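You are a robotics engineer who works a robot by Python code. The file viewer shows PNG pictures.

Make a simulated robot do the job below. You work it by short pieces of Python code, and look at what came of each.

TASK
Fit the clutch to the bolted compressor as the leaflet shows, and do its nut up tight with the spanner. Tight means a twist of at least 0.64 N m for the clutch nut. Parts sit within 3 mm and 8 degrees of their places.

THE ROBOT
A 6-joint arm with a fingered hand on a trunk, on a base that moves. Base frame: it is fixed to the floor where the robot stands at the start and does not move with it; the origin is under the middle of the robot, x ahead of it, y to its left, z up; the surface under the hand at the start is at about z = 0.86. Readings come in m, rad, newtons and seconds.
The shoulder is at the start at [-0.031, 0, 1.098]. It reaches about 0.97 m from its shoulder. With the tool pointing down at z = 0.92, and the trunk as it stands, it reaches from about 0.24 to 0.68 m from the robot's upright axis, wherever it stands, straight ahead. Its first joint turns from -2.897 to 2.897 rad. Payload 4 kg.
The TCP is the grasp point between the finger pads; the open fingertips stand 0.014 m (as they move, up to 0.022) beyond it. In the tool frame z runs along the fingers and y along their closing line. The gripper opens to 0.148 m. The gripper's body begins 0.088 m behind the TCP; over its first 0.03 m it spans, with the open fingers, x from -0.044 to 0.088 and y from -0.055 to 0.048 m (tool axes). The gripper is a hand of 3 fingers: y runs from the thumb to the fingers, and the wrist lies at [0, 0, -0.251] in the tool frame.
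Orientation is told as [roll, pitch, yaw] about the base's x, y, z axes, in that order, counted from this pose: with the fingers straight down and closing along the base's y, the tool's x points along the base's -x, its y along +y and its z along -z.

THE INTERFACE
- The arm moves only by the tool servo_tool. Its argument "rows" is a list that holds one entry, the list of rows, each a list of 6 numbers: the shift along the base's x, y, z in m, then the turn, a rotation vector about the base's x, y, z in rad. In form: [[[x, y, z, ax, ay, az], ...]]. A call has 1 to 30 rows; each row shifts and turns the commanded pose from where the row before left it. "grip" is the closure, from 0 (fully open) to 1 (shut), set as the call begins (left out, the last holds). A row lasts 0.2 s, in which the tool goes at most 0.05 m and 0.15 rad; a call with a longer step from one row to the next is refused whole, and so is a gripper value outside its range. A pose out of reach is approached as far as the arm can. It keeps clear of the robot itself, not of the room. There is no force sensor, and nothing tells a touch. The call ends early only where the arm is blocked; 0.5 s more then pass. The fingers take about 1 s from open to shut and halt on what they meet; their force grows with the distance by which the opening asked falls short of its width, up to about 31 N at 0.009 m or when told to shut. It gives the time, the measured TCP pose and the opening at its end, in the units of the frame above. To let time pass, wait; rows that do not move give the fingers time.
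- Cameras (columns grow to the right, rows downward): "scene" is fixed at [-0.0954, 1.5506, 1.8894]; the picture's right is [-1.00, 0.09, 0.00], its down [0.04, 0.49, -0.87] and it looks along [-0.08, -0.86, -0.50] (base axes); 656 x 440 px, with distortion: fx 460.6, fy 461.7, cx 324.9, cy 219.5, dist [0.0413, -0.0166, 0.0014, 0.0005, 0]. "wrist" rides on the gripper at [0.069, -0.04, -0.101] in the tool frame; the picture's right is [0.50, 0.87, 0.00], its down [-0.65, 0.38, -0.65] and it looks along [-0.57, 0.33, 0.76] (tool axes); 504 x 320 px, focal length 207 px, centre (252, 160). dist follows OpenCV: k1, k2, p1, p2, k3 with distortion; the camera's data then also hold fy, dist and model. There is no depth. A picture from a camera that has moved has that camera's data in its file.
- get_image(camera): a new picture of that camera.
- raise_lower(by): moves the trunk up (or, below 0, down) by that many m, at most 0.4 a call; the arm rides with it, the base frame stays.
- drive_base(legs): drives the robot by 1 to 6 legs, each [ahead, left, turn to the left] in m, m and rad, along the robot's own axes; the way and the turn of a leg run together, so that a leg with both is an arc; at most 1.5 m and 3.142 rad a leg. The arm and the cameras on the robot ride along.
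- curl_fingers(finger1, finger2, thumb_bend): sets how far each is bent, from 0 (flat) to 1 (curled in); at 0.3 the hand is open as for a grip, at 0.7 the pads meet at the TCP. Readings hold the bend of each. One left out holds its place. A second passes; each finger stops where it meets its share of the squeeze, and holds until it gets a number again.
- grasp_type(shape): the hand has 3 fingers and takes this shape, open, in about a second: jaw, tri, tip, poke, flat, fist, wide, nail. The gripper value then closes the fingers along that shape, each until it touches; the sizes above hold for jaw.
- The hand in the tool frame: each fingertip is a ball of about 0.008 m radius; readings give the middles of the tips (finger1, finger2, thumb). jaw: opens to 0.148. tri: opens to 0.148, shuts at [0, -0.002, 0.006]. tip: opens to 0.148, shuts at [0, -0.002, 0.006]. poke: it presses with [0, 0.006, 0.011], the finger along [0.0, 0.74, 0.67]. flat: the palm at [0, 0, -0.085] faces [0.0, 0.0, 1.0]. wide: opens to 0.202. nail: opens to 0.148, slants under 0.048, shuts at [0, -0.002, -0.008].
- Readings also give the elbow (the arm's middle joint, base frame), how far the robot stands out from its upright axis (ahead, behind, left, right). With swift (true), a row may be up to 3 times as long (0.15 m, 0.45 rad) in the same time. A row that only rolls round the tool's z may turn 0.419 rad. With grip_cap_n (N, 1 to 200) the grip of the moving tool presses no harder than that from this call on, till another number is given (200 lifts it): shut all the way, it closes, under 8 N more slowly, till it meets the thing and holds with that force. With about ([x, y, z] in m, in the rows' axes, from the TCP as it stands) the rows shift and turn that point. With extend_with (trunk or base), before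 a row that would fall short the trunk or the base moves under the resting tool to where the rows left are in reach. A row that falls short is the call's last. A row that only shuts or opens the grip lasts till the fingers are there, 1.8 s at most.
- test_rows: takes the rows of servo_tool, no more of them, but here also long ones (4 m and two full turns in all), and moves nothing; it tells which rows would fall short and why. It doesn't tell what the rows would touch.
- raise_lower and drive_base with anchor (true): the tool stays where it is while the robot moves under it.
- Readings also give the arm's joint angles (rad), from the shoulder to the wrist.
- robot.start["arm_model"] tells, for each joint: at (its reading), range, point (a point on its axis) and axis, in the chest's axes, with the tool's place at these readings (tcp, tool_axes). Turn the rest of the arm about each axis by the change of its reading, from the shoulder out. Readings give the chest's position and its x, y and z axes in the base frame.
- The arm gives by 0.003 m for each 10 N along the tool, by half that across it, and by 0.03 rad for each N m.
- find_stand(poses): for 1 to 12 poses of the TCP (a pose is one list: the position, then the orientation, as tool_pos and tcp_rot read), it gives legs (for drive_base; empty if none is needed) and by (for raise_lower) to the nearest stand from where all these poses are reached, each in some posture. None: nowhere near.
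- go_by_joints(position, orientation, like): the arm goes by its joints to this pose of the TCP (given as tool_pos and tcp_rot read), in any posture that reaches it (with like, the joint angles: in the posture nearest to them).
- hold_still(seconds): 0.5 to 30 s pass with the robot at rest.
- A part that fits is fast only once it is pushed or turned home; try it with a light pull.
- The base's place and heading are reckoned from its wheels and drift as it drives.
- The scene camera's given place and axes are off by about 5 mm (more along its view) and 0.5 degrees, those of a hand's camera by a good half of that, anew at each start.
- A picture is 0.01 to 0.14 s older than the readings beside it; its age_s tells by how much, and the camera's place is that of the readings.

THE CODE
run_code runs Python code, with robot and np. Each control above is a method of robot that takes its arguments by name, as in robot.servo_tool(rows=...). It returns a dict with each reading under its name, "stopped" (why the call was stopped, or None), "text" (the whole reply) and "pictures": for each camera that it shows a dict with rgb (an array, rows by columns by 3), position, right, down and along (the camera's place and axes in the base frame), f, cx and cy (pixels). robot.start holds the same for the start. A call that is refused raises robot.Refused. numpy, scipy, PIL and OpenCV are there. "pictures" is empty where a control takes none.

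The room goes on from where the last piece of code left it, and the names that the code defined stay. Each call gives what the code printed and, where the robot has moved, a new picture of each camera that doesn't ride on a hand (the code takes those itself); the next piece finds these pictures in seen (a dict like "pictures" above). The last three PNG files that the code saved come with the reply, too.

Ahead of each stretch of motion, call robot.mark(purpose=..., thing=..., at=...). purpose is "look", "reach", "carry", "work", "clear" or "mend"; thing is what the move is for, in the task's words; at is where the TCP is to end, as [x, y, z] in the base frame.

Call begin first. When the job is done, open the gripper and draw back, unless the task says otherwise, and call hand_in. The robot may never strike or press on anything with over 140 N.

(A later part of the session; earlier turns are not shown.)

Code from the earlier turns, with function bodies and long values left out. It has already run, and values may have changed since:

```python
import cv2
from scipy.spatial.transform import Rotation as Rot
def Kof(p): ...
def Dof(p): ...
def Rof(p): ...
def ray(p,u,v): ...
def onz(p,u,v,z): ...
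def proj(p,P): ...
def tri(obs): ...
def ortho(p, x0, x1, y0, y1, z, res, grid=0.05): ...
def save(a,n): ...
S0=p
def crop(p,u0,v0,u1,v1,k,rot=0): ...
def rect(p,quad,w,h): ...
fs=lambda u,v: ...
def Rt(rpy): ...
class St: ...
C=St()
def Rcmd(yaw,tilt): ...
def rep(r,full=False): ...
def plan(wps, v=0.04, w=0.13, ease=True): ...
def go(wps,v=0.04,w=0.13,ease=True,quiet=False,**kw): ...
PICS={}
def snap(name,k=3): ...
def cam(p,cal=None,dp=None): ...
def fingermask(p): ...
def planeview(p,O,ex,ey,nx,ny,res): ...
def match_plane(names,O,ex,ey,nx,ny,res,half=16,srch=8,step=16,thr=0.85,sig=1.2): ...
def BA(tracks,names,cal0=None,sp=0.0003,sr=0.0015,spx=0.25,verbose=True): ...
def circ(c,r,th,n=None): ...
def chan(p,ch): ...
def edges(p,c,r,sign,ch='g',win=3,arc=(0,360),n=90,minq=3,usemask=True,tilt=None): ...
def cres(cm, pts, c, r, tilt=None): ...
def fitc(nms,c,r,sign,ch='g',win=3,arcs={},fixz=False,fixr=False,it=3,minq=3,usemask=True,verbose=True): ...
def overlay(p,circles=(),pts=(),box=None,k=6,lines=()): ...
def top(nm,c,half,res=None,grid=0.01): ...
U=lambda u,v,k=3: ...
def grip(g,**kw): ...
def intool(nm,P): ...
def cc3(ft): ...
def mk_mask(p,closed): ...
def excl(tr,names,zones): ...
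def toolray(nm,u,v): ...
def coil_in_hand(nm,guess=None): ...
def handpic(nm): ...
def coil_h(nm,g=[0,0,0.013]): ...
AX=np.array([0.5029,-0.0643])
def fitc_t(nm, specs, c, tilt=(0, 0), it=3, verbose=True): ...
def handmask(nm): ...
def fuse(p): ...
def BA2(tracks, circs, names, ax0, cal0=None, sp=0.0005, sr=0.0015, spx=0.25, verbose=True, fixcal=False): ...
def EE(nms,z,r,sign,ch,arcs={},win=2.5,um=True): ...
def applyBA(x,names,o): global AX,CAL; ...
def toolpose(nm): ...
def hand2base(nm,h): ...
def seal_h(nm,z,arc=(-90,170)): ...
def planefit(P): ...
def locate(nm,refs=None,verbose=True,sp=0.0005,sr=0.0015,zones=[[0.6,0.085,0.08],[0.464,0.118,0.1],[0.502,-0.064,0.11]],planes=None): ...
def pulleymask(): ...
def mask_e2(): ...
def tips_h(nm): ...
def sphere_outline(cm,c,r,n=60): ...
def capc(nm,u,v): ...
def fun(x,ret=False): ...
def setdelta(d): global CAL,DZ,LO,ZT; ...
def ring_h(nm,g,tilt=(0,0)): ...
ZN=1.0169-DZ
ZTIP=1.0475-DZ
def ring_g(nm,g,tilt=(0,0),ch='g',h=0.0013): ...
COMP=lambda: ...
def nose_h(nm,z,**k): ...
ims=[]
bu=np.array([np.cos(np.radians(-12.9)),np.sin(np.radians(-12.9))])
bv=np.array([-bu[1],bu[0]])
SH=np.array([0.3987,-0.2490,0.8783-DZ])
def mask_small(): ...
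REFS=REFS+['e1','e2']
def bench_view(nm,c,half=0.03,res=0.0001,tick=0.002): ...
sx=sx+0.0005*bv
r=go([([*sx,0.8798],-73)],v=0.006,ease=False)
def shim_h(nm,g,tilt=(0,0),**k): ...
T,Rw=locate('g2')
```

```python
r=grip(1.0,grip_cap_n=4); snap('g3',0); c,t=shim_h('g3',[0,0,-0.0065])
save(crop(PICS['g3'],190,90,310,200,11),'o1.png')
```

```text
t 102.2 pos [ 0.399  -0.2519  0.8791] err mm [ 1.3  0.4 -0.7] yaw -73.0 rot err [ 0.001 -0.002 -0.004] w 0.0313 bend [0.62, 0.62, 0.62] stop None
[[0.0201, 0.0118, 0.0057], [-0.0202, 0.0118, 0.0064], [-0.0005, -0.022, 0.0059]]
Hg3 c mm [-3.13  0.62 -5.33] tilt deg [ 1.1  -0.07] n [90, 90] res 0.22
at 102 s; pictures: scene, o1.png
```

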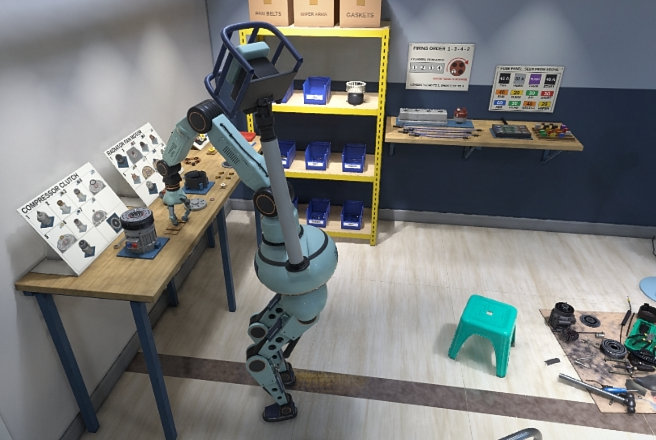

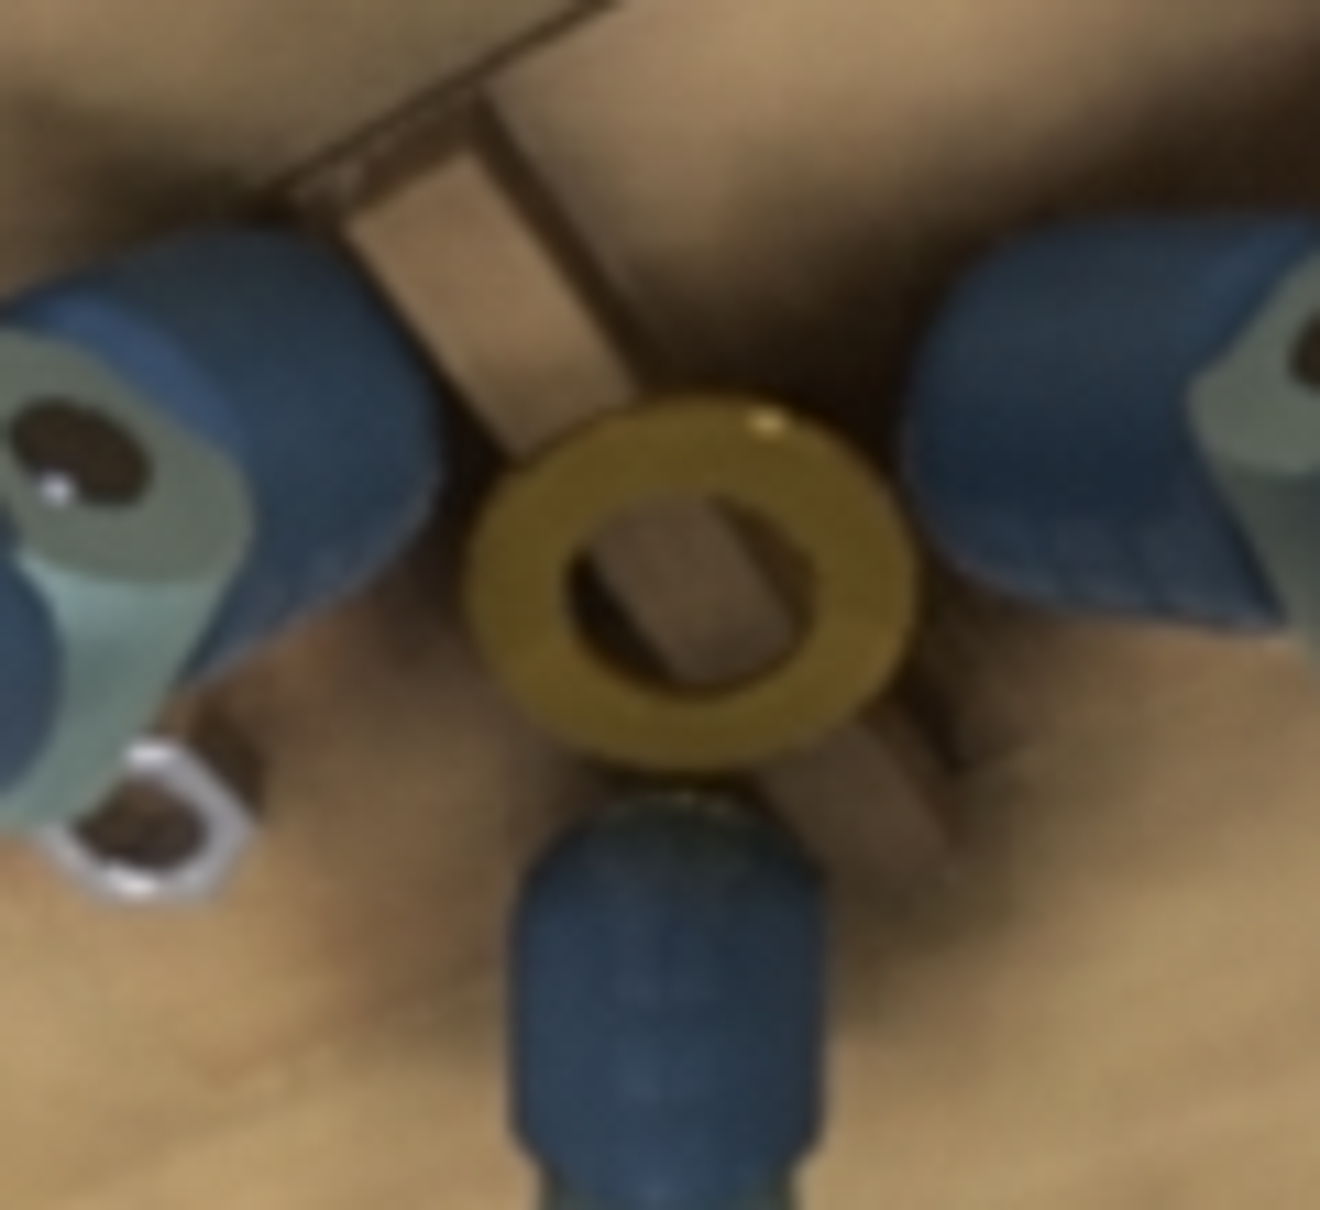

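```python
r=robot.hold_still(seconds=0.8); rep(r); print(r['fingertips']); snap('g4',0); c,t=shim_h('g4',[-0.001,0,-0.0065])
save(crop(PICS['g4'],190,90,310,200,11),'o1.png')
```

```text
t 103.0 pos [ 0.3989 -0.252   0.879 ] err mm [ 1.2  0.3 -0.8] yaw -73.0 rot err [ 0.001 -0.002 -0.004] w 0.0229 bend [0.65, 0.65, 0.64] stop None
[[0.0159, 0.0087, 0.0049], [-0.016, 0.009, 0.0053], [0.0004, -0.0182, 0.006]]
Hg4 c mm [-0.58  0.85 -5.75] tilt deg [-0.45  0.48] n [67, 90] res 0.31
at 103 s; pictures: scene, o1.png
```

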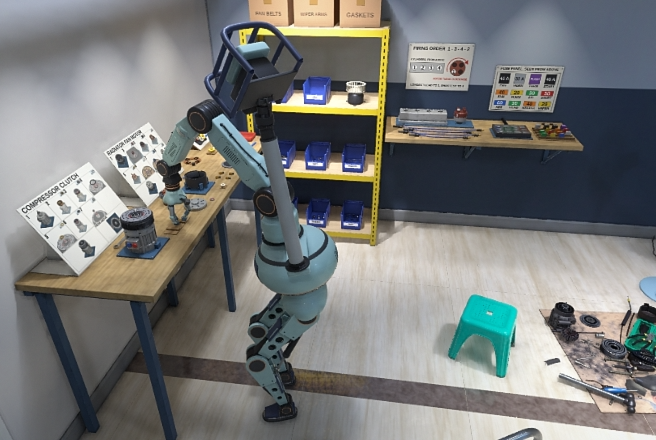

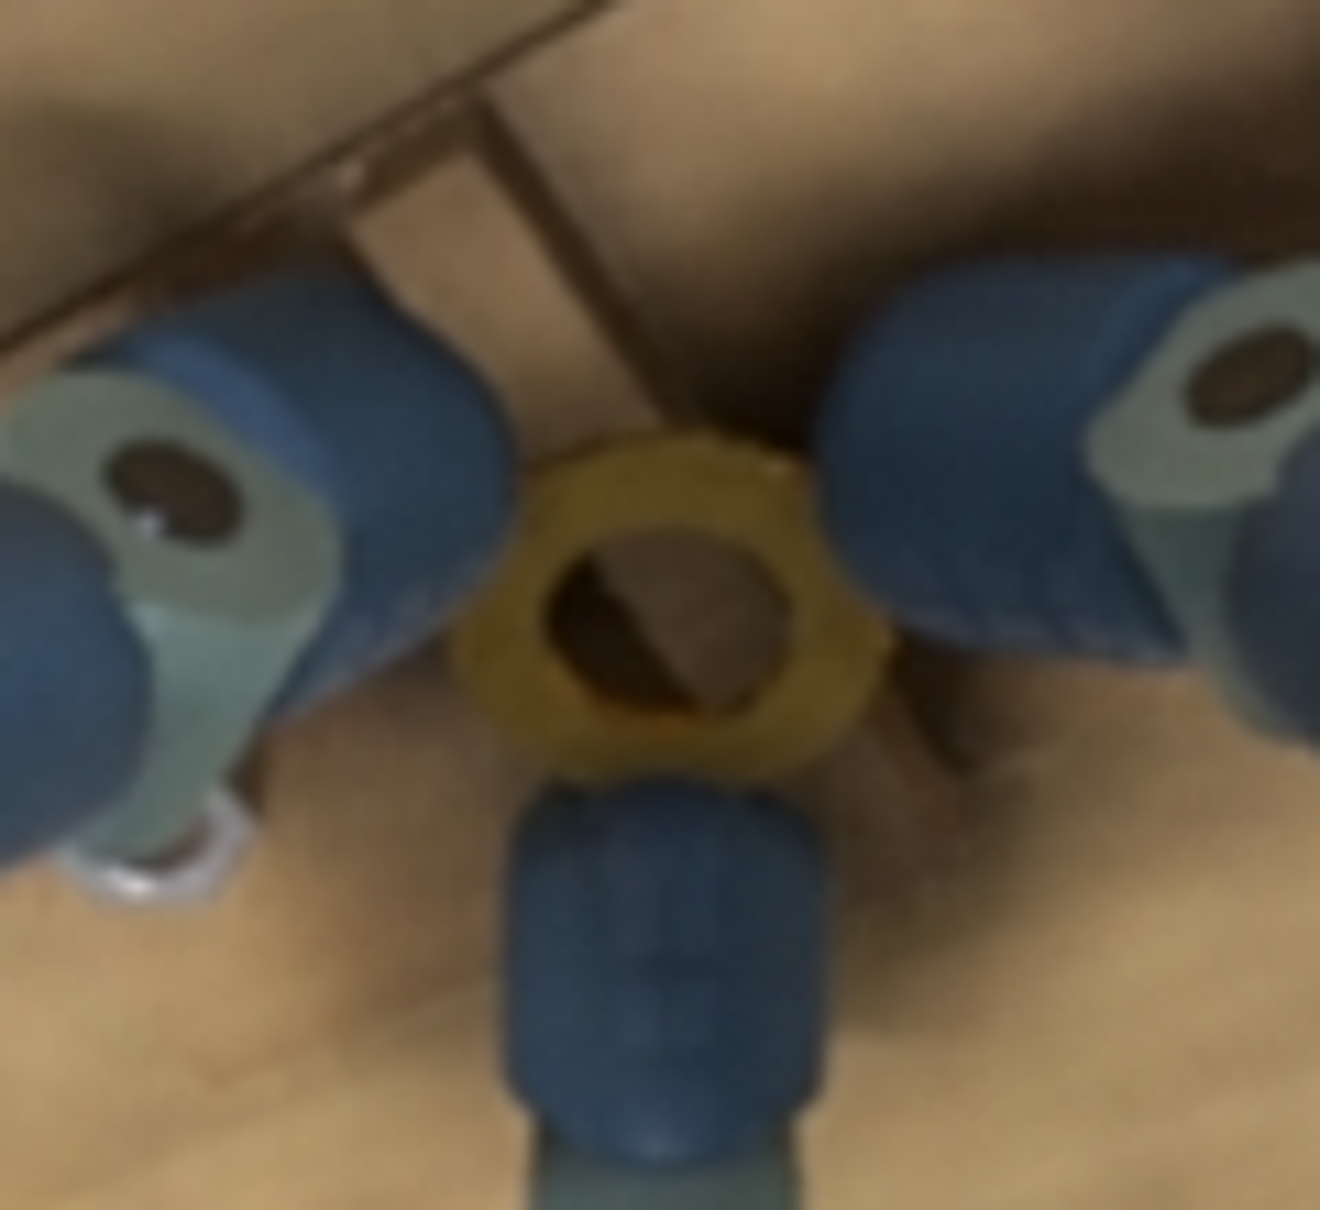

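```python
robot.mark(purpose='carry',thing='shim',at=[0.5022,-0.0644,1.029])
r=go([([*sx,0.892],-73)],v=0.003,ease=False); print(r['fingertips']); snap('g5',0); c,t=shim_h('g5',c)
save(crop(PICS['g5'],190,90,310,200,8),'o1.png')
if r['width']>0.021 and c[2]>-0.009:
    r=go([([*sx,0.925],-73)],v=0.008); print(r['fingertips']); snap('g6',0); c,t=shim_h('g6',c)
    save(crop(PICS['g6'],190,90,310,200,8),'o2.png')
```

```text
t 104.4 pos [ 0.399  -0.2503  0.8897] err mm [ 1.3  2.  -2.3] yaw -73.0 rot err [ 0.001 -0.002 -0.004] w 0.0221 bend [0.65, 0.64, 0.64] stop None
[[0.0148, 0.0086, 0.0051], [-0.016, 0.009, 0.0053], [0.0004, -0.0182, 0.006]]
Hg5 c mm [-2.14 -0.61 -3.04] tilt deg [-3.26  6.08] n [51, 90] res 0.2
t 105.9 pos [ 0.3983 -0.252   0.9227] err mm [ 0.6  0.3 -2.3] yaw -73.0 rot err [ 0.001 -0.004 -0.004] w 0.0221 bend [0.65, 0.64, 0.64] stop None
[[0.0164, 0.0094, 0.0066], [-0.016, 0.009, 0.0053], [0.0004, -0.0182, 0.006]]
Hg6 c mm [-6.39 -3.15  2.98] tilt deg [-4.08  5.16] n [32, 38] res 0.19
at 106 s; pictures: scene, o1.png, o2.png
```

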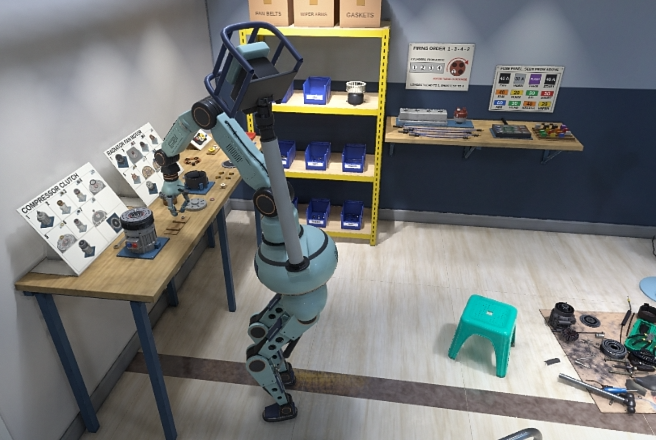

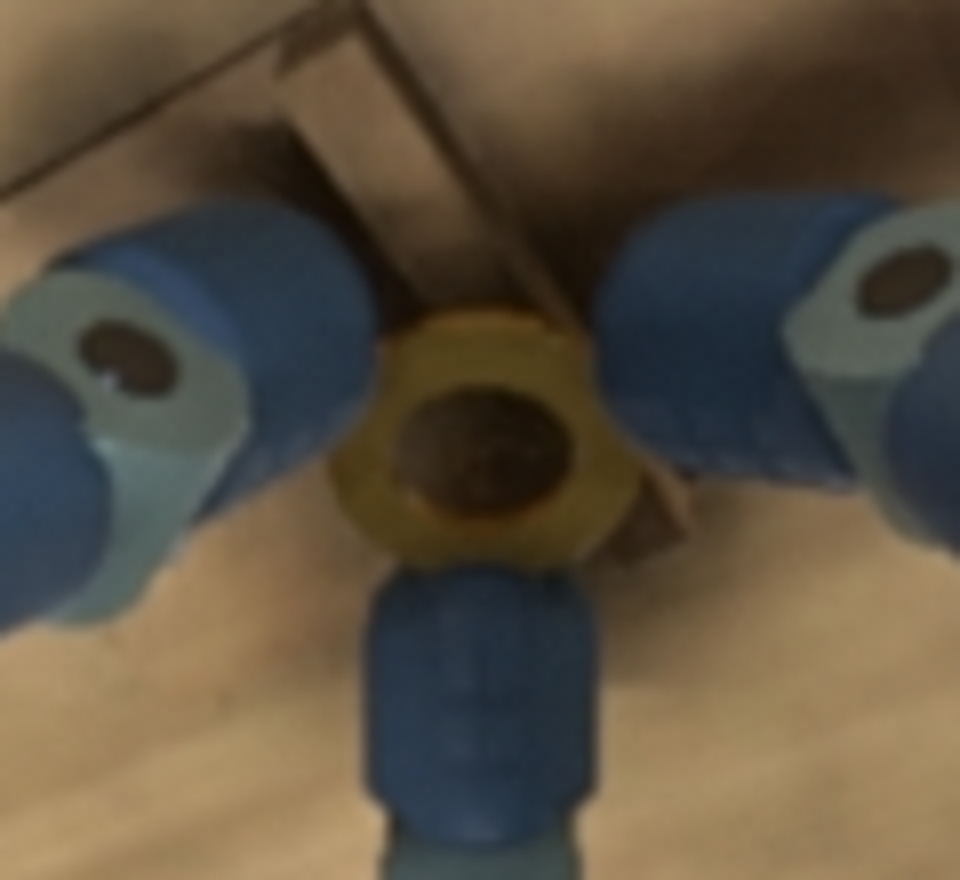

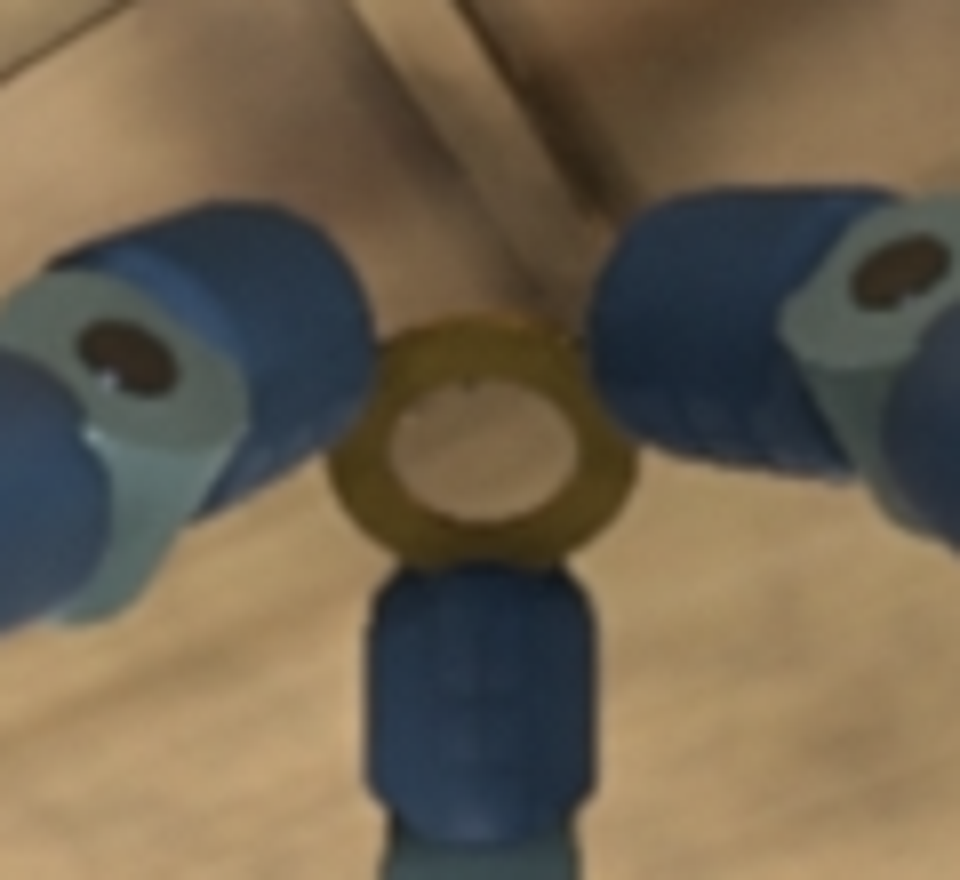

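```python
a=fitc(['Hg6'],[0,0.0005,-0.0062],0.0069,-1,'B',win=3,fixz=True,usemask=False); b=fitc(['Hg6'],[0,0.0005,-0.0062],0.0126,1,'B',win=2,fixz=True,usemask=False,arcs={'Hg6':(-30,240)})
cs_=a[0]; off=(Rot.from_rotvec([0,0,np.radians(-73)]).apply(cs_))[:2]; tx=AX-off-[0.0002,0.0007]; print(tx)
r=go([([sx[0]+0.004,sx[1]+0.012,0.99],-73),([0.425,-0.19,1.045],-73),([0.46,-0.13,1.066],-73),([*tx,1.066],-73),([*tx,1.056],-73)],v=0.018); print(r['fingertips']); snap('g7')
cn,tn=nose_h('g7',-0.045)
save(overlay(PICS['Hg7'],[(cn,0.0149,tn),(cn+[0,0,ZTIP-ZN],0.0032),(cs_,0.0069)],box=(190,70,310,180),k=11),'o1.png')
```

```text
c [-0.0002  0.0006 -0.0062] r 0.0070 {'Hg6': (90, 0.15)}
c [-0.      0.0005 -0.0062] r 0.0125 {'Hg6': (78, 0.2)}
[ 0.5016 -0.0654]
t 110.1 pos [ 0.502  -0.0659  1.053 ] err mm [ 0.4 -0.5 -3. ] yaw -73.0 rot err [ 0.001 -0.002 -0.006] w 0.0222 bend [0.65, 0.64, 0.64] stop None
[[0.0155, 0.009, 0.0052], [-0.0162, 0.0088, 0.006], [0.0004, -0.0182, 0.006]]
Hg7 c mm [ -0.49   0.58 -43.55] tilt deg [-1.95 -0.24] n [90, 90, 81] res 0.12
at 110 s; pictures: scene, g7.png, o1.png
```

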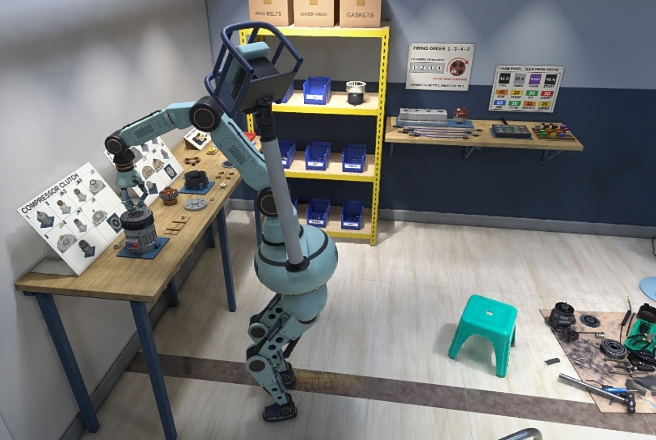

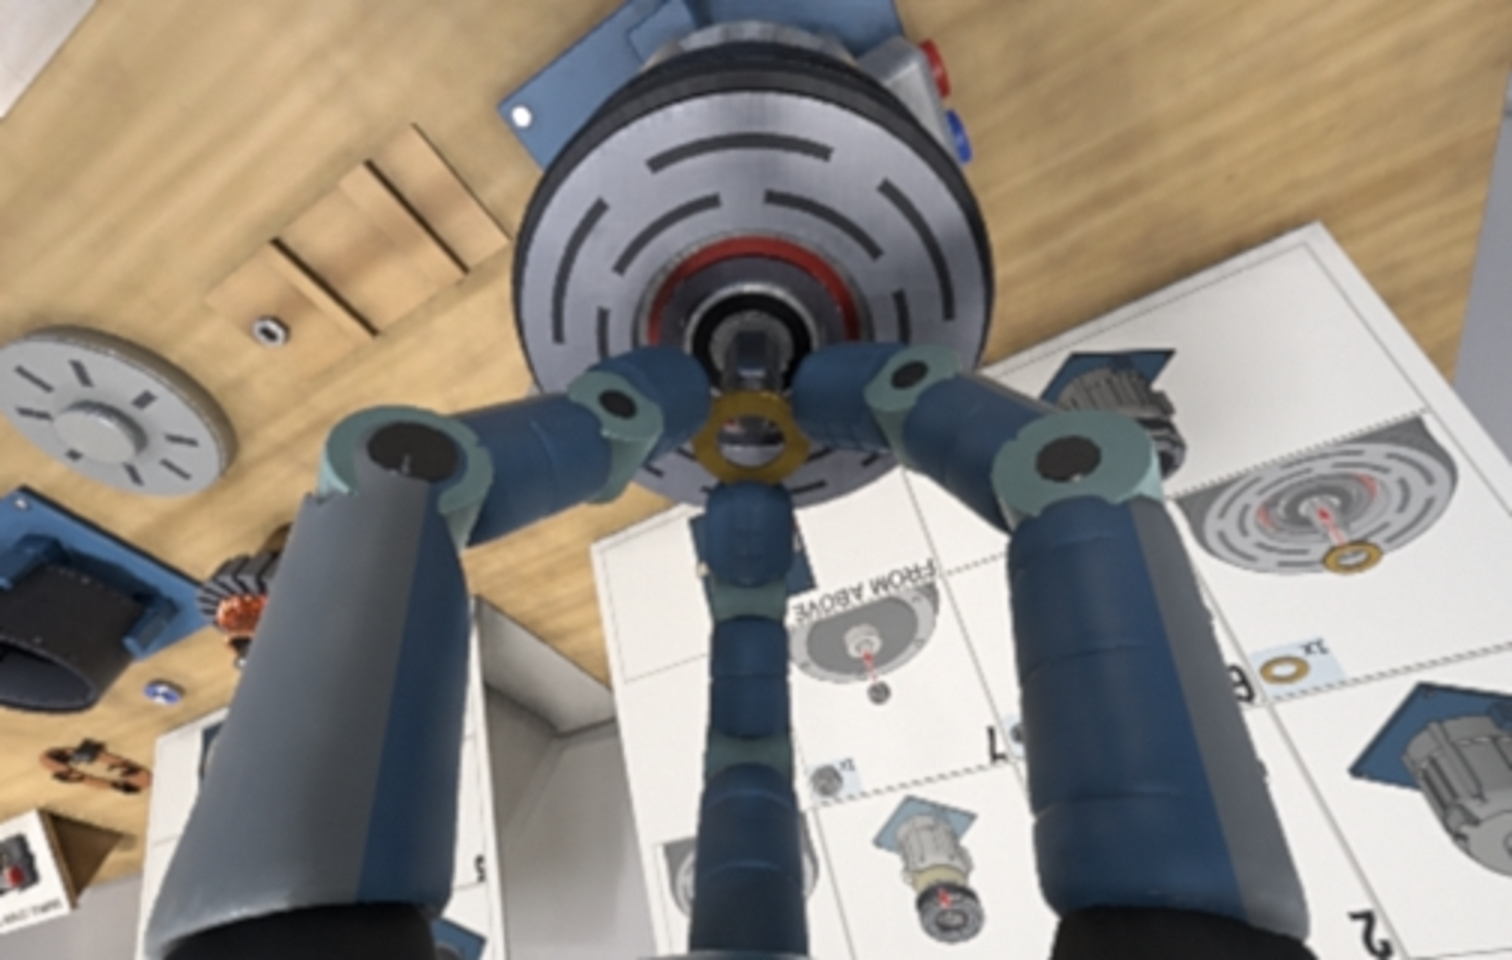

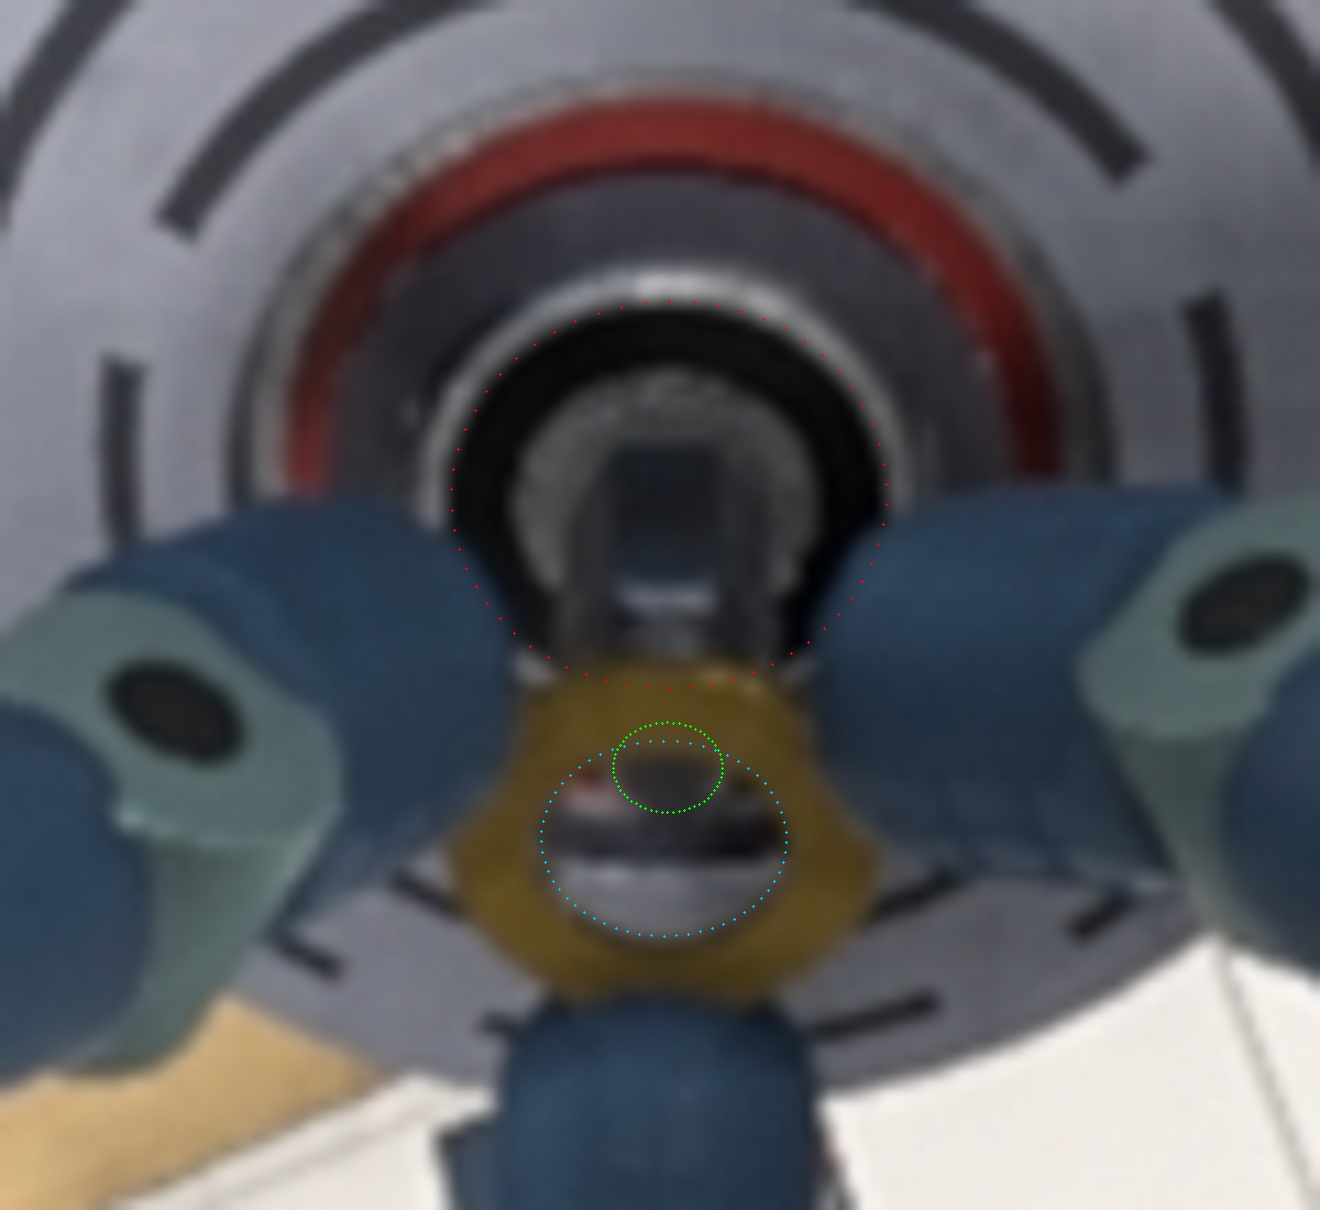

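```python
r=go([([*tx,1.041],-73)],v=0.005,ease=False); snap('g8',0); cn,tn=nose_h('g8',-0.029)
save(overlay(PICS['Hg8'],[(cn,0.0149,tn),(cn+[0,0,ZTIP-ZN],0.0032),(cs_,0.0069)],box=(205,90,295,180),k=11),'o1.png')
```

```text
t 111.0 pos [ 0.5016 -0.0648  1.0396] err mm [ 0.   0.6 -1.4] yaw -73.0 rot err [ 0.001 -0.002 -0.004] w 0.0222 bend [0.65, 0.64, 0.64] stop None
Hg8 c mm [ -0.32   0.31 -29.74] tilt deg [-0.89  0.78] n [90, 90, 49] res 0.1
at 111 s; pictures: scene, o1.png
```

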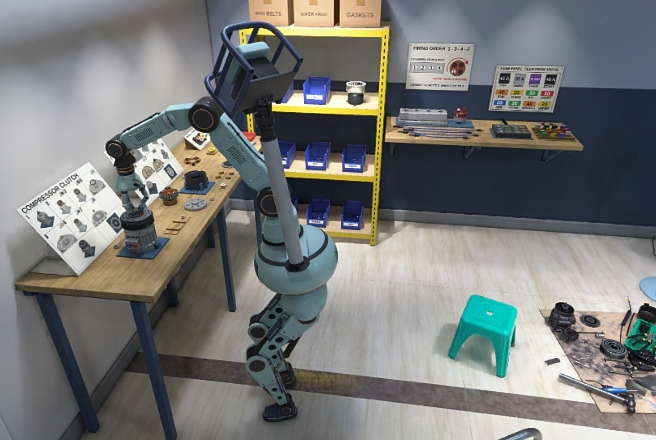

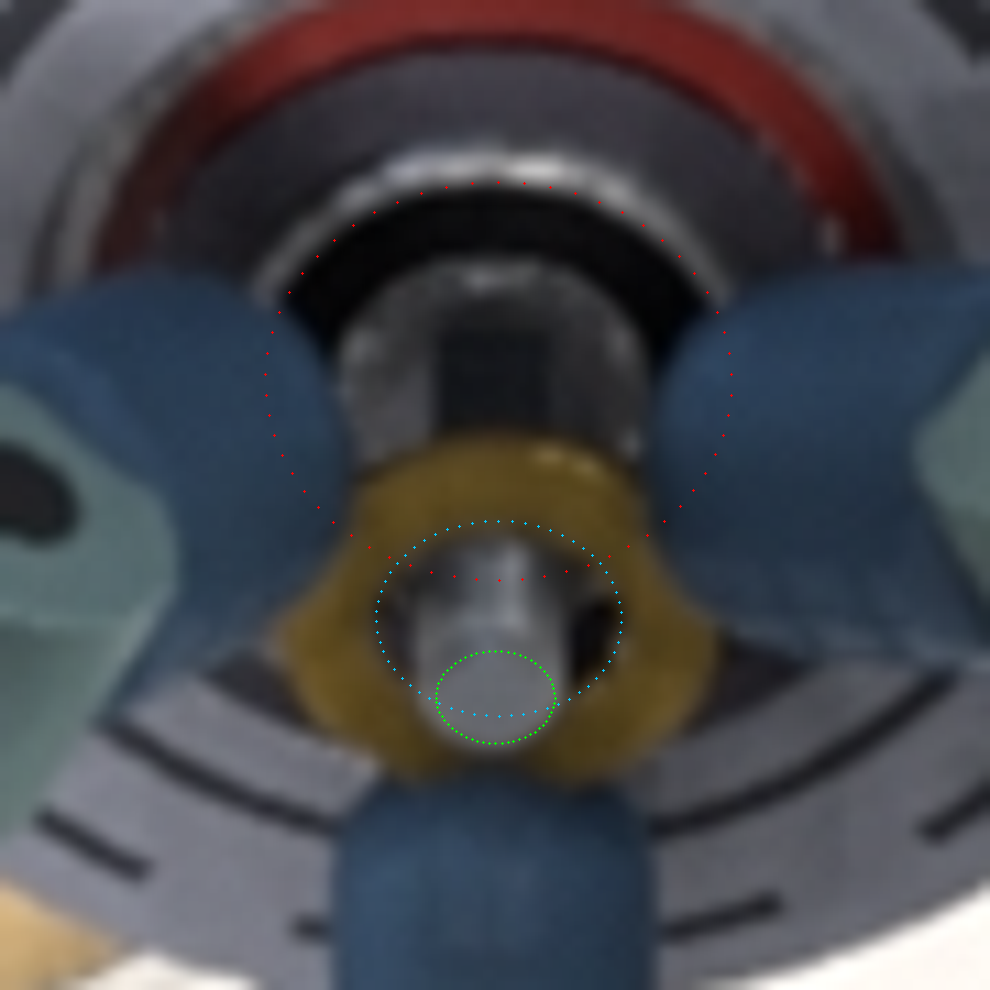

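```python
tx=tx+[-0.0002,-0.0002]
r=go([([*tx,1.0295],-73)],v=0.002,ease=False); print(r['fingertips']); snap('g9',0); cn,tn=nose_h('g9',-0.018)
save(overlay(PICS['Hg9'],[(cn,0.0149,tn),(cn+[0,0,ZTIP-ZN],0.0032),(cs_,0.0069)],box=(205,90,295,180),k=11),'o1.png')
```

```text
t 112.5 pos [ 0.5014 -0.0647  1.0279] err mm [ 0.   0.9 -1.6] yaw -73.0 rot err [ 0.001 -0.002 -0.004] w 0.0182 bend [0.68, 0.68, 0.65] stop None
[[0.0118, 0.007, 0.004], [-0.0117, 0.0066, 0.0034], [0.0, -0.0136, 0.0044]]
Hg9 c mm [ -0.4    0.68 -17.75] tilt deg [-0.82  0.63] n [90, 90, 35] res 0.1
at 113 s; pictures: scene, o1.png
```

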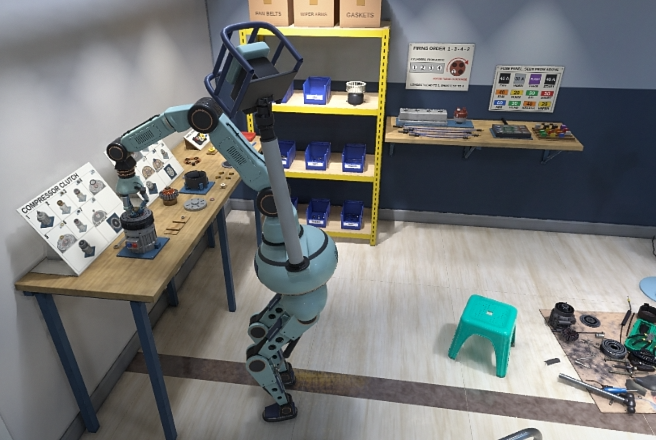

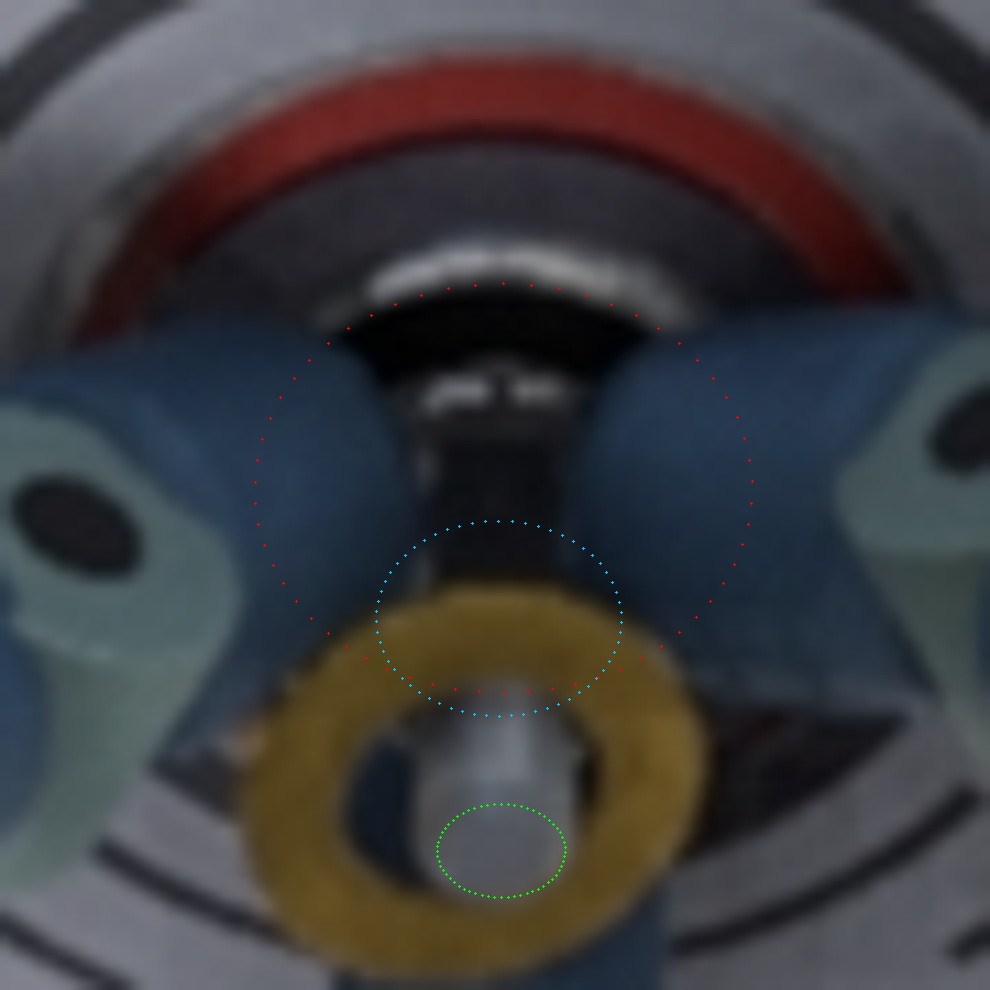

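```python
robot.mark(purpose='mend',thing='shim',at=[*tx,1.029])
r=grip(0.76); r=robot.hold_still(seconds=0.5); rep(r); print(r['fingertips']); snap('g10',0); cn,tn=nose_h('g10',-0.018)
save(overlay(PICS['Hg10'],[(cn,0.0149,tn),(cn+[0,0,ZTIP-ZN],0.0032)],box=(205,95,295,185),k=11),'o1.png')
```

```text
t 113.7 pos [ 0.5016 -0.0648  1.0279] err mm [ 0.2  0.8 -1.6] yaw -73.0 rot err [ 0.001 -0.002 -0.004] w 0.0357 bend [0.61, 0.61, 0.6] stop None
[[0.0219, 0.012, 0.0038], [-0.0211, 0.0128, 0.0057], [-0.0002, -0.0247, 0.0059]]
t 114.2 pos [ 0.5016 -0.0648  1.0279] err mm [ 0.2  0.8 -1.6] yaw -73.0 rot err [ 0.001 -0.002 -0.004] w 0.0352 bend [0.6, 0.6, 0.6] stop None
[[0.0215, 0.0124, 0.0057], [-0.0223, 0.0137, 0.0056], [-0.0002, -0.0247, 0.0059]]
Hg10 c mm [ -0.37   0.29 -17.76] tilt deg [-1.38  0.  ] n [90, 90, 90] res 0.1
at 114 s; pictures: scene, o1.png
```

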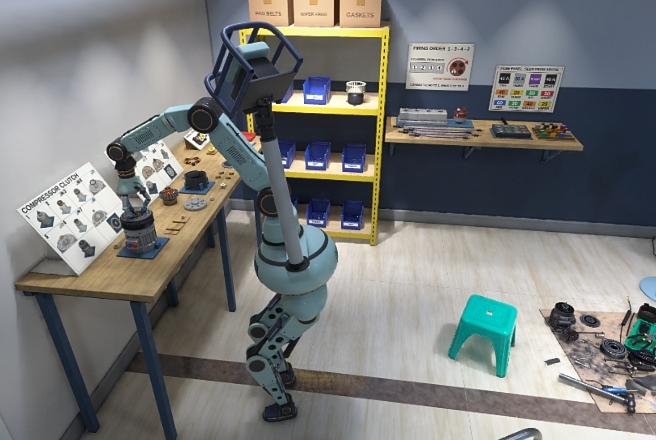

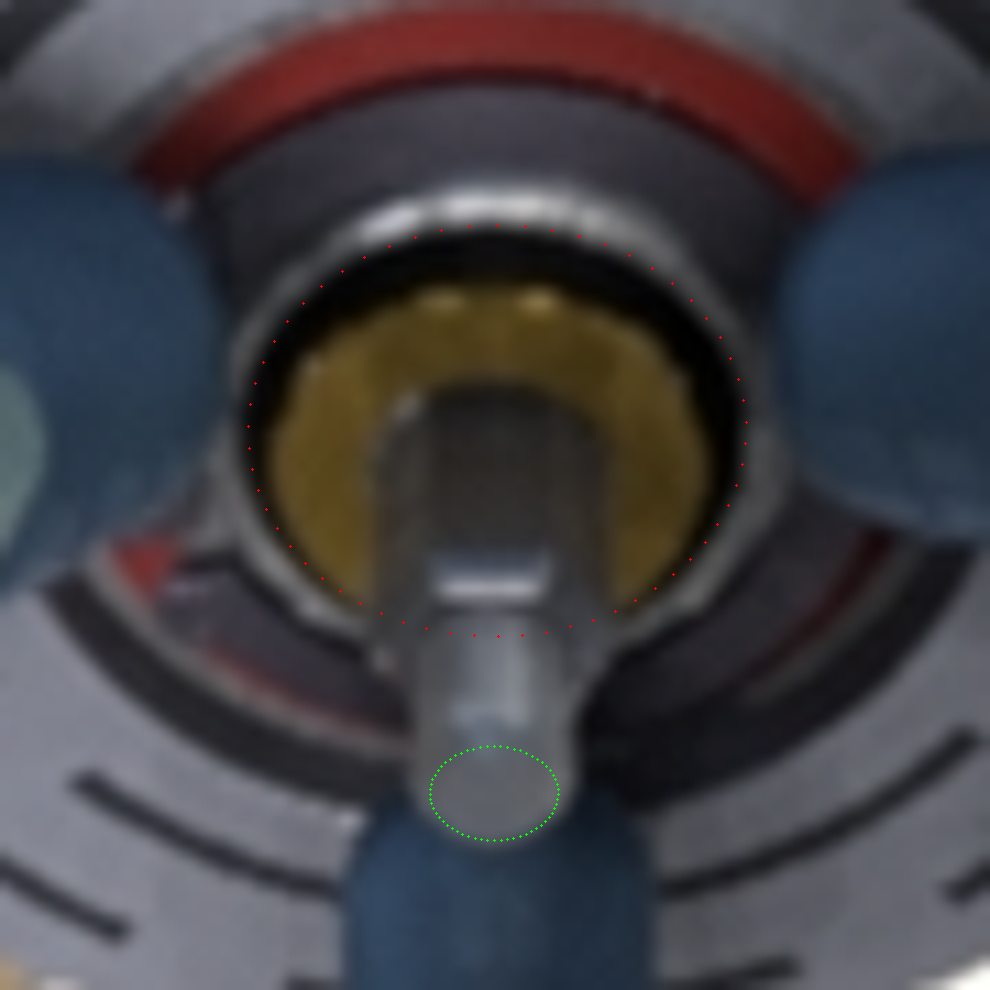

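```python
robot.mark(purpose='clear',thing='shim',at=[*tx,1.075])
r=go([([*tx,1.075],-73)],v=0.025); snap('g11'); cn,tn=nose_h('g11',-0.063)
a=fitc(['Hg11'],cn+[0,0,0.002],0.0126,-1,'yb',win=3,fixr=True,usemask=False,arcs={'Hg11':(60,360)}); print((a[0]-cn)*1000)
yw=np.radians(-73)
poses=[[0.2256,-0.911,0.875,0,0,yw],[0.2256,-0.911,1.0,0,0,yw],[*AX,1.08,0,0,yw],[*AX,1.02,0,0,yw],[0.389,-0.285,0.87,0,0,yw],[0.6,-0.16,0.865,0,0,yw]]
print(robot.find_stand(poses=poses)['text']); print(robot.find_stand(poses=poses[:5])['text']); print(robot.find_stand(poses=poses[:2])['text'])
print(r['text'])
save(crop(PICS['b3'],420,200,504,270,14,180),'o1.png')
```

```text
t 115.0 pos [ 0.5012 -0.0656  1.0747] err mm [-0.2  0.  -0.3] yaw -73.0 rot err [ 0.001 -0.004 -0.004] w 0.0352 bend [0.6, 0.6, 0.6] stop None
Hg11 c mm [ -0.94   0.78 -62.43] tilt deg [-3.29 -0.82] n [90, 90, 90] res 0.1
c [-0.0018 -0.0001 -0.057 ] r 0.0126 {'Hg11': (87, 0.1)}
[-0.8617 -0.8771  5.4338]
legs: [[0.15, -0.375, 0.0]]
by: 0.0
legs: [[0.15, -0.375, 0.0]]
by: 0.0
legs: [[0.15, -0.375, 0.0]]
by: 0.0
t: 115.0
tool_pos: [0.5012, -0.0656, 1.0747]
tcp_rot: [0.004, 0.0, -1.278]
width: 0.0352
shape: jaw
bend: [0.6, 0.6, 0.6]
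fingertips: [[0.0215, 0.0124, 0.0057], [-0.0223, 0.0137, 0.0056], [-0.0002, -0.0247, 0.0059]]
joint angles: [0.133, 0.307, 0.0, 1.491, 0.024, 1.187, -0.433]
elbow: [0.1706, -0.0214, 1.4163]
joints allow a turn about the tool's z of: [3.316, -2.443]
trunk travel left (down, up): [-0.25, 0.067]
robot x, y, heading: [0.0013, 0.001, -0.002]
stands out: [0.556, 0.293, 0.351, 0.26]
chest position: [-0.0604, -0.0003, 1.103]
chest axes: [[0.988, 0.0, -0.1542], [0.0, 1.0, 0.0], [0.1542, 0.0, 0.988]]
at 115 s; pictures: scene, g11.png, o1.png
```

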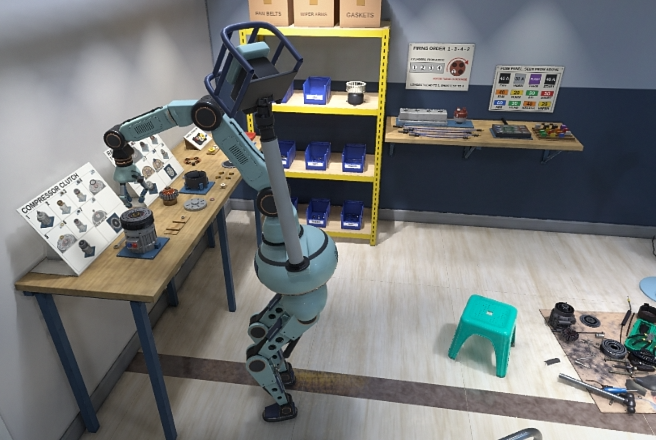

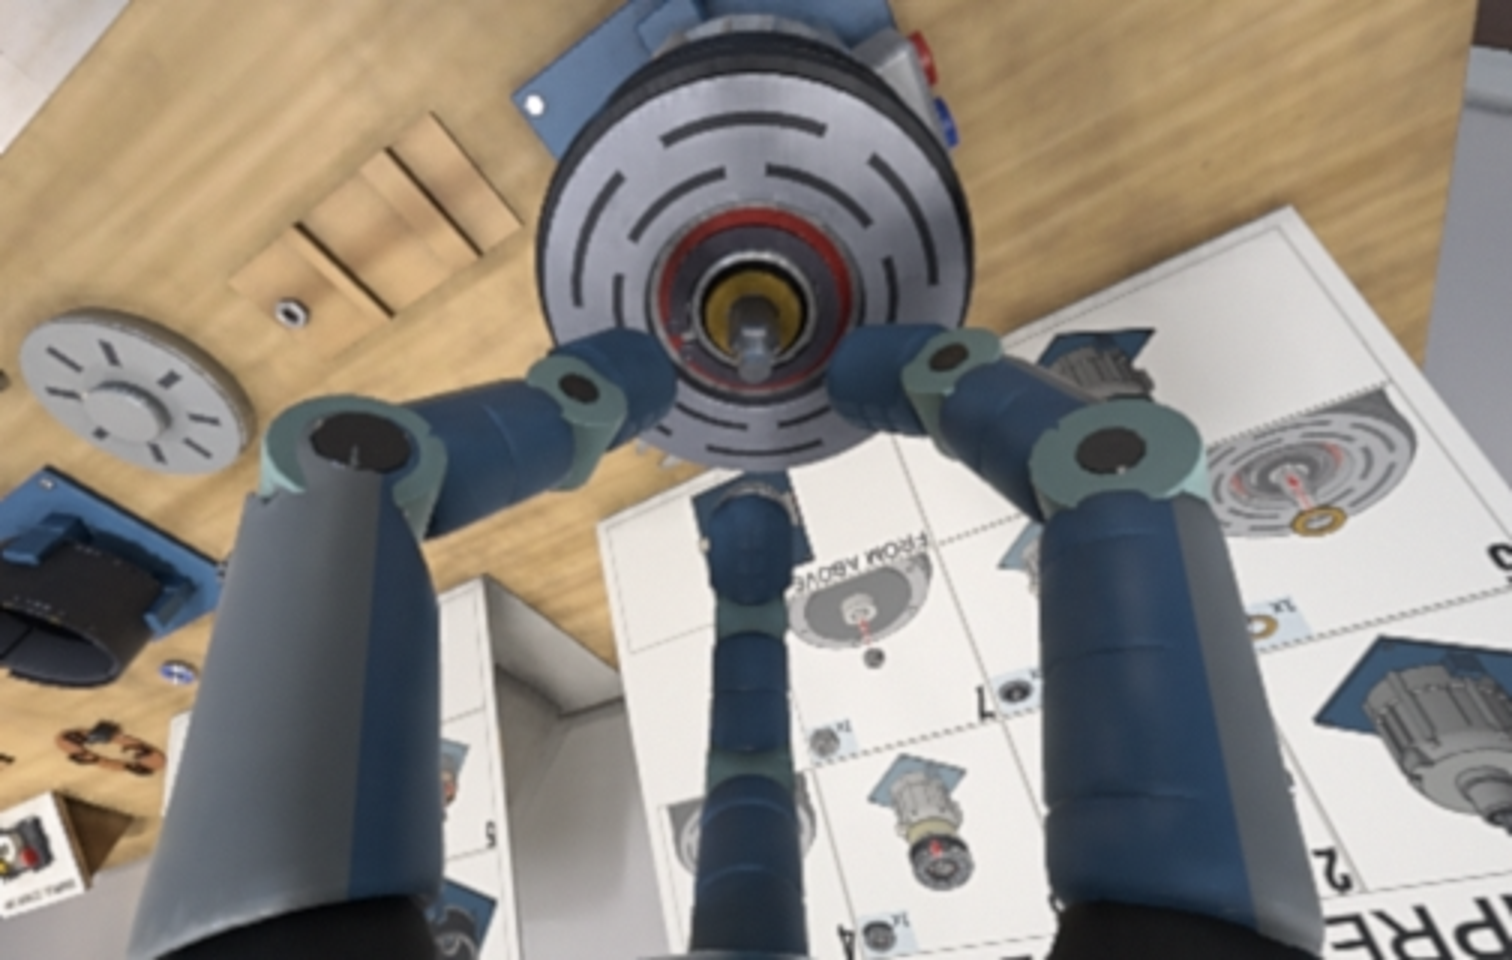

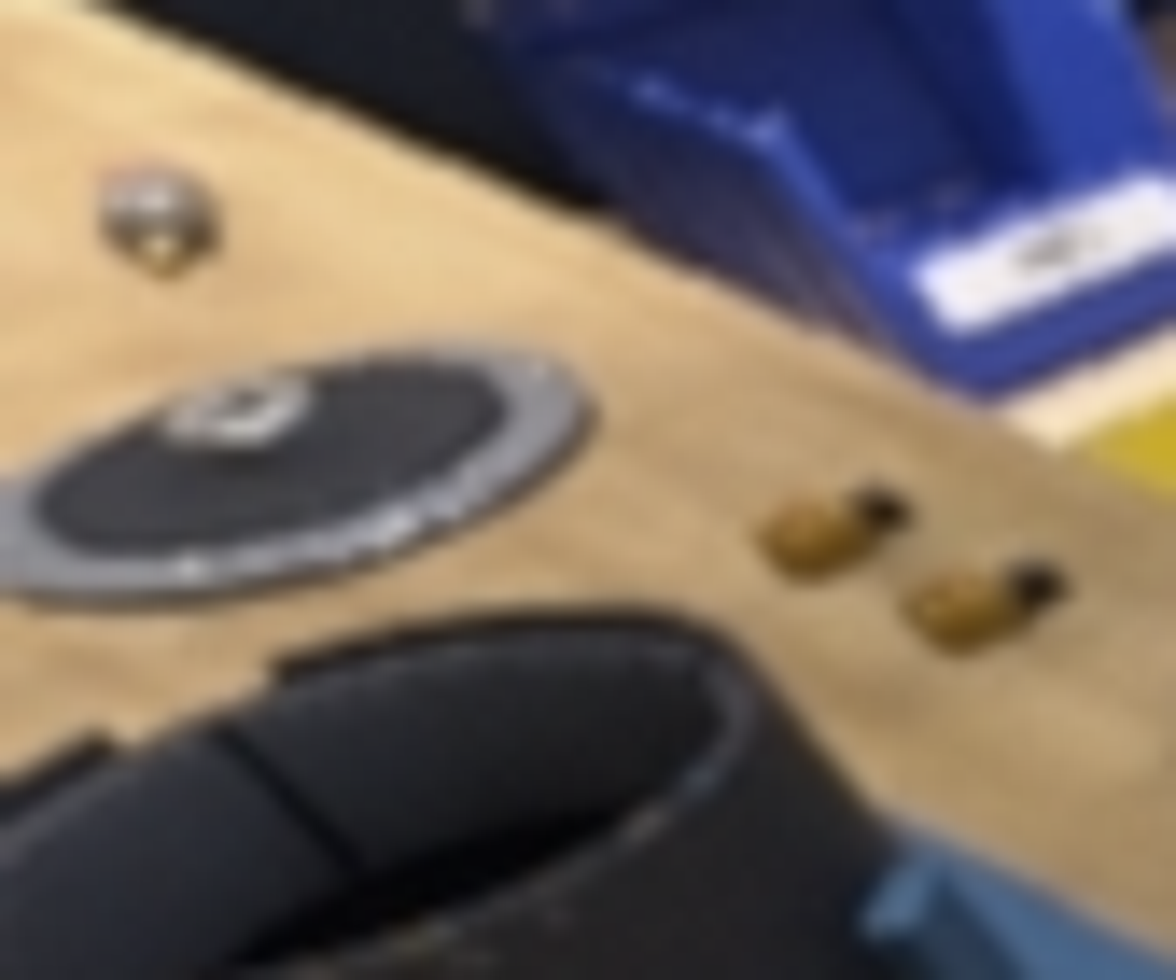

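```python
PL=onz(cam(PICS['b3']),486.6,240.6,0.875); print(PL,onz(S0,170+850/14-.5,120+583/14-.5,0.875))
robot.mark(purpose='reach',thing='clutch plate',at=[0.23,-0.905,0.88])
def drive(leg):
    p0=np.array(C.last['robot x, y, heading']); r=robot.drive_base(legs=[leg]); p1=np.array(r['robot x, y, heading'])
    dth=p1[2]-p0[2]; R_=Rot.from_rotvec([0,0,dth]); C.p=R_.apply(C.p-[p0[0],p0[1],0])+[p1[0],p1[1],0]; C.yaw+=dth; rep(r); print(p1); return r
r=drive([-0.088,-0.390,0.0]); snap('h0')
print(r['text'])
```

```text
[ 0.2285 -0.8984  0.875 ] [ 0.2289 -0.9246  0.875 ]
t 119.1 pos [ 0.4139 -0.4579  1.0732] err mm [ 2.5  3.7 -1.8] yaw -73.4 rot err [ 0.001  0.    -0.001] w 0.0352 bend [0.6, 0.6, 0.6] stop None
[-0.0882 -0.3915 -0.009 ]
t: 119.1
tool_pos: [0.4139, -0.4579, 1.0732]
tcp_rot: [0.0, 0.001, -1.282]
width: 0.0352
shape: jaw
bend: [0.6, 0.6, 0.6]
fingertips: [[0.0215, 0.0124, 0.0057], [-0.0223, 0.0137, 0.0056], [-0.0002, -0.0247, 0.0059]]
joint angles: [0.133, 0.307, 0.0, 1.492, 0.024, 1.187, -0.433]
elbow: [0.0802, -0.4097, 1.4155]
trunk travel left (down, up): [-0.25, 0.067]
robot x, y, heading: [-0.0882, -0.3915, -0.009]
stands out: [0.556, 0.293, 0.351, 0.26]
chest position: [-0.1491, -0.3907, 1.1026]
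chest axes: [[0.988, -0.0032, -0.1541], [0.0032, 1.0, -0.0004], [0.1541, -0.0001, 0.988]]
at 119 s; pictures: scene, h0.png
```

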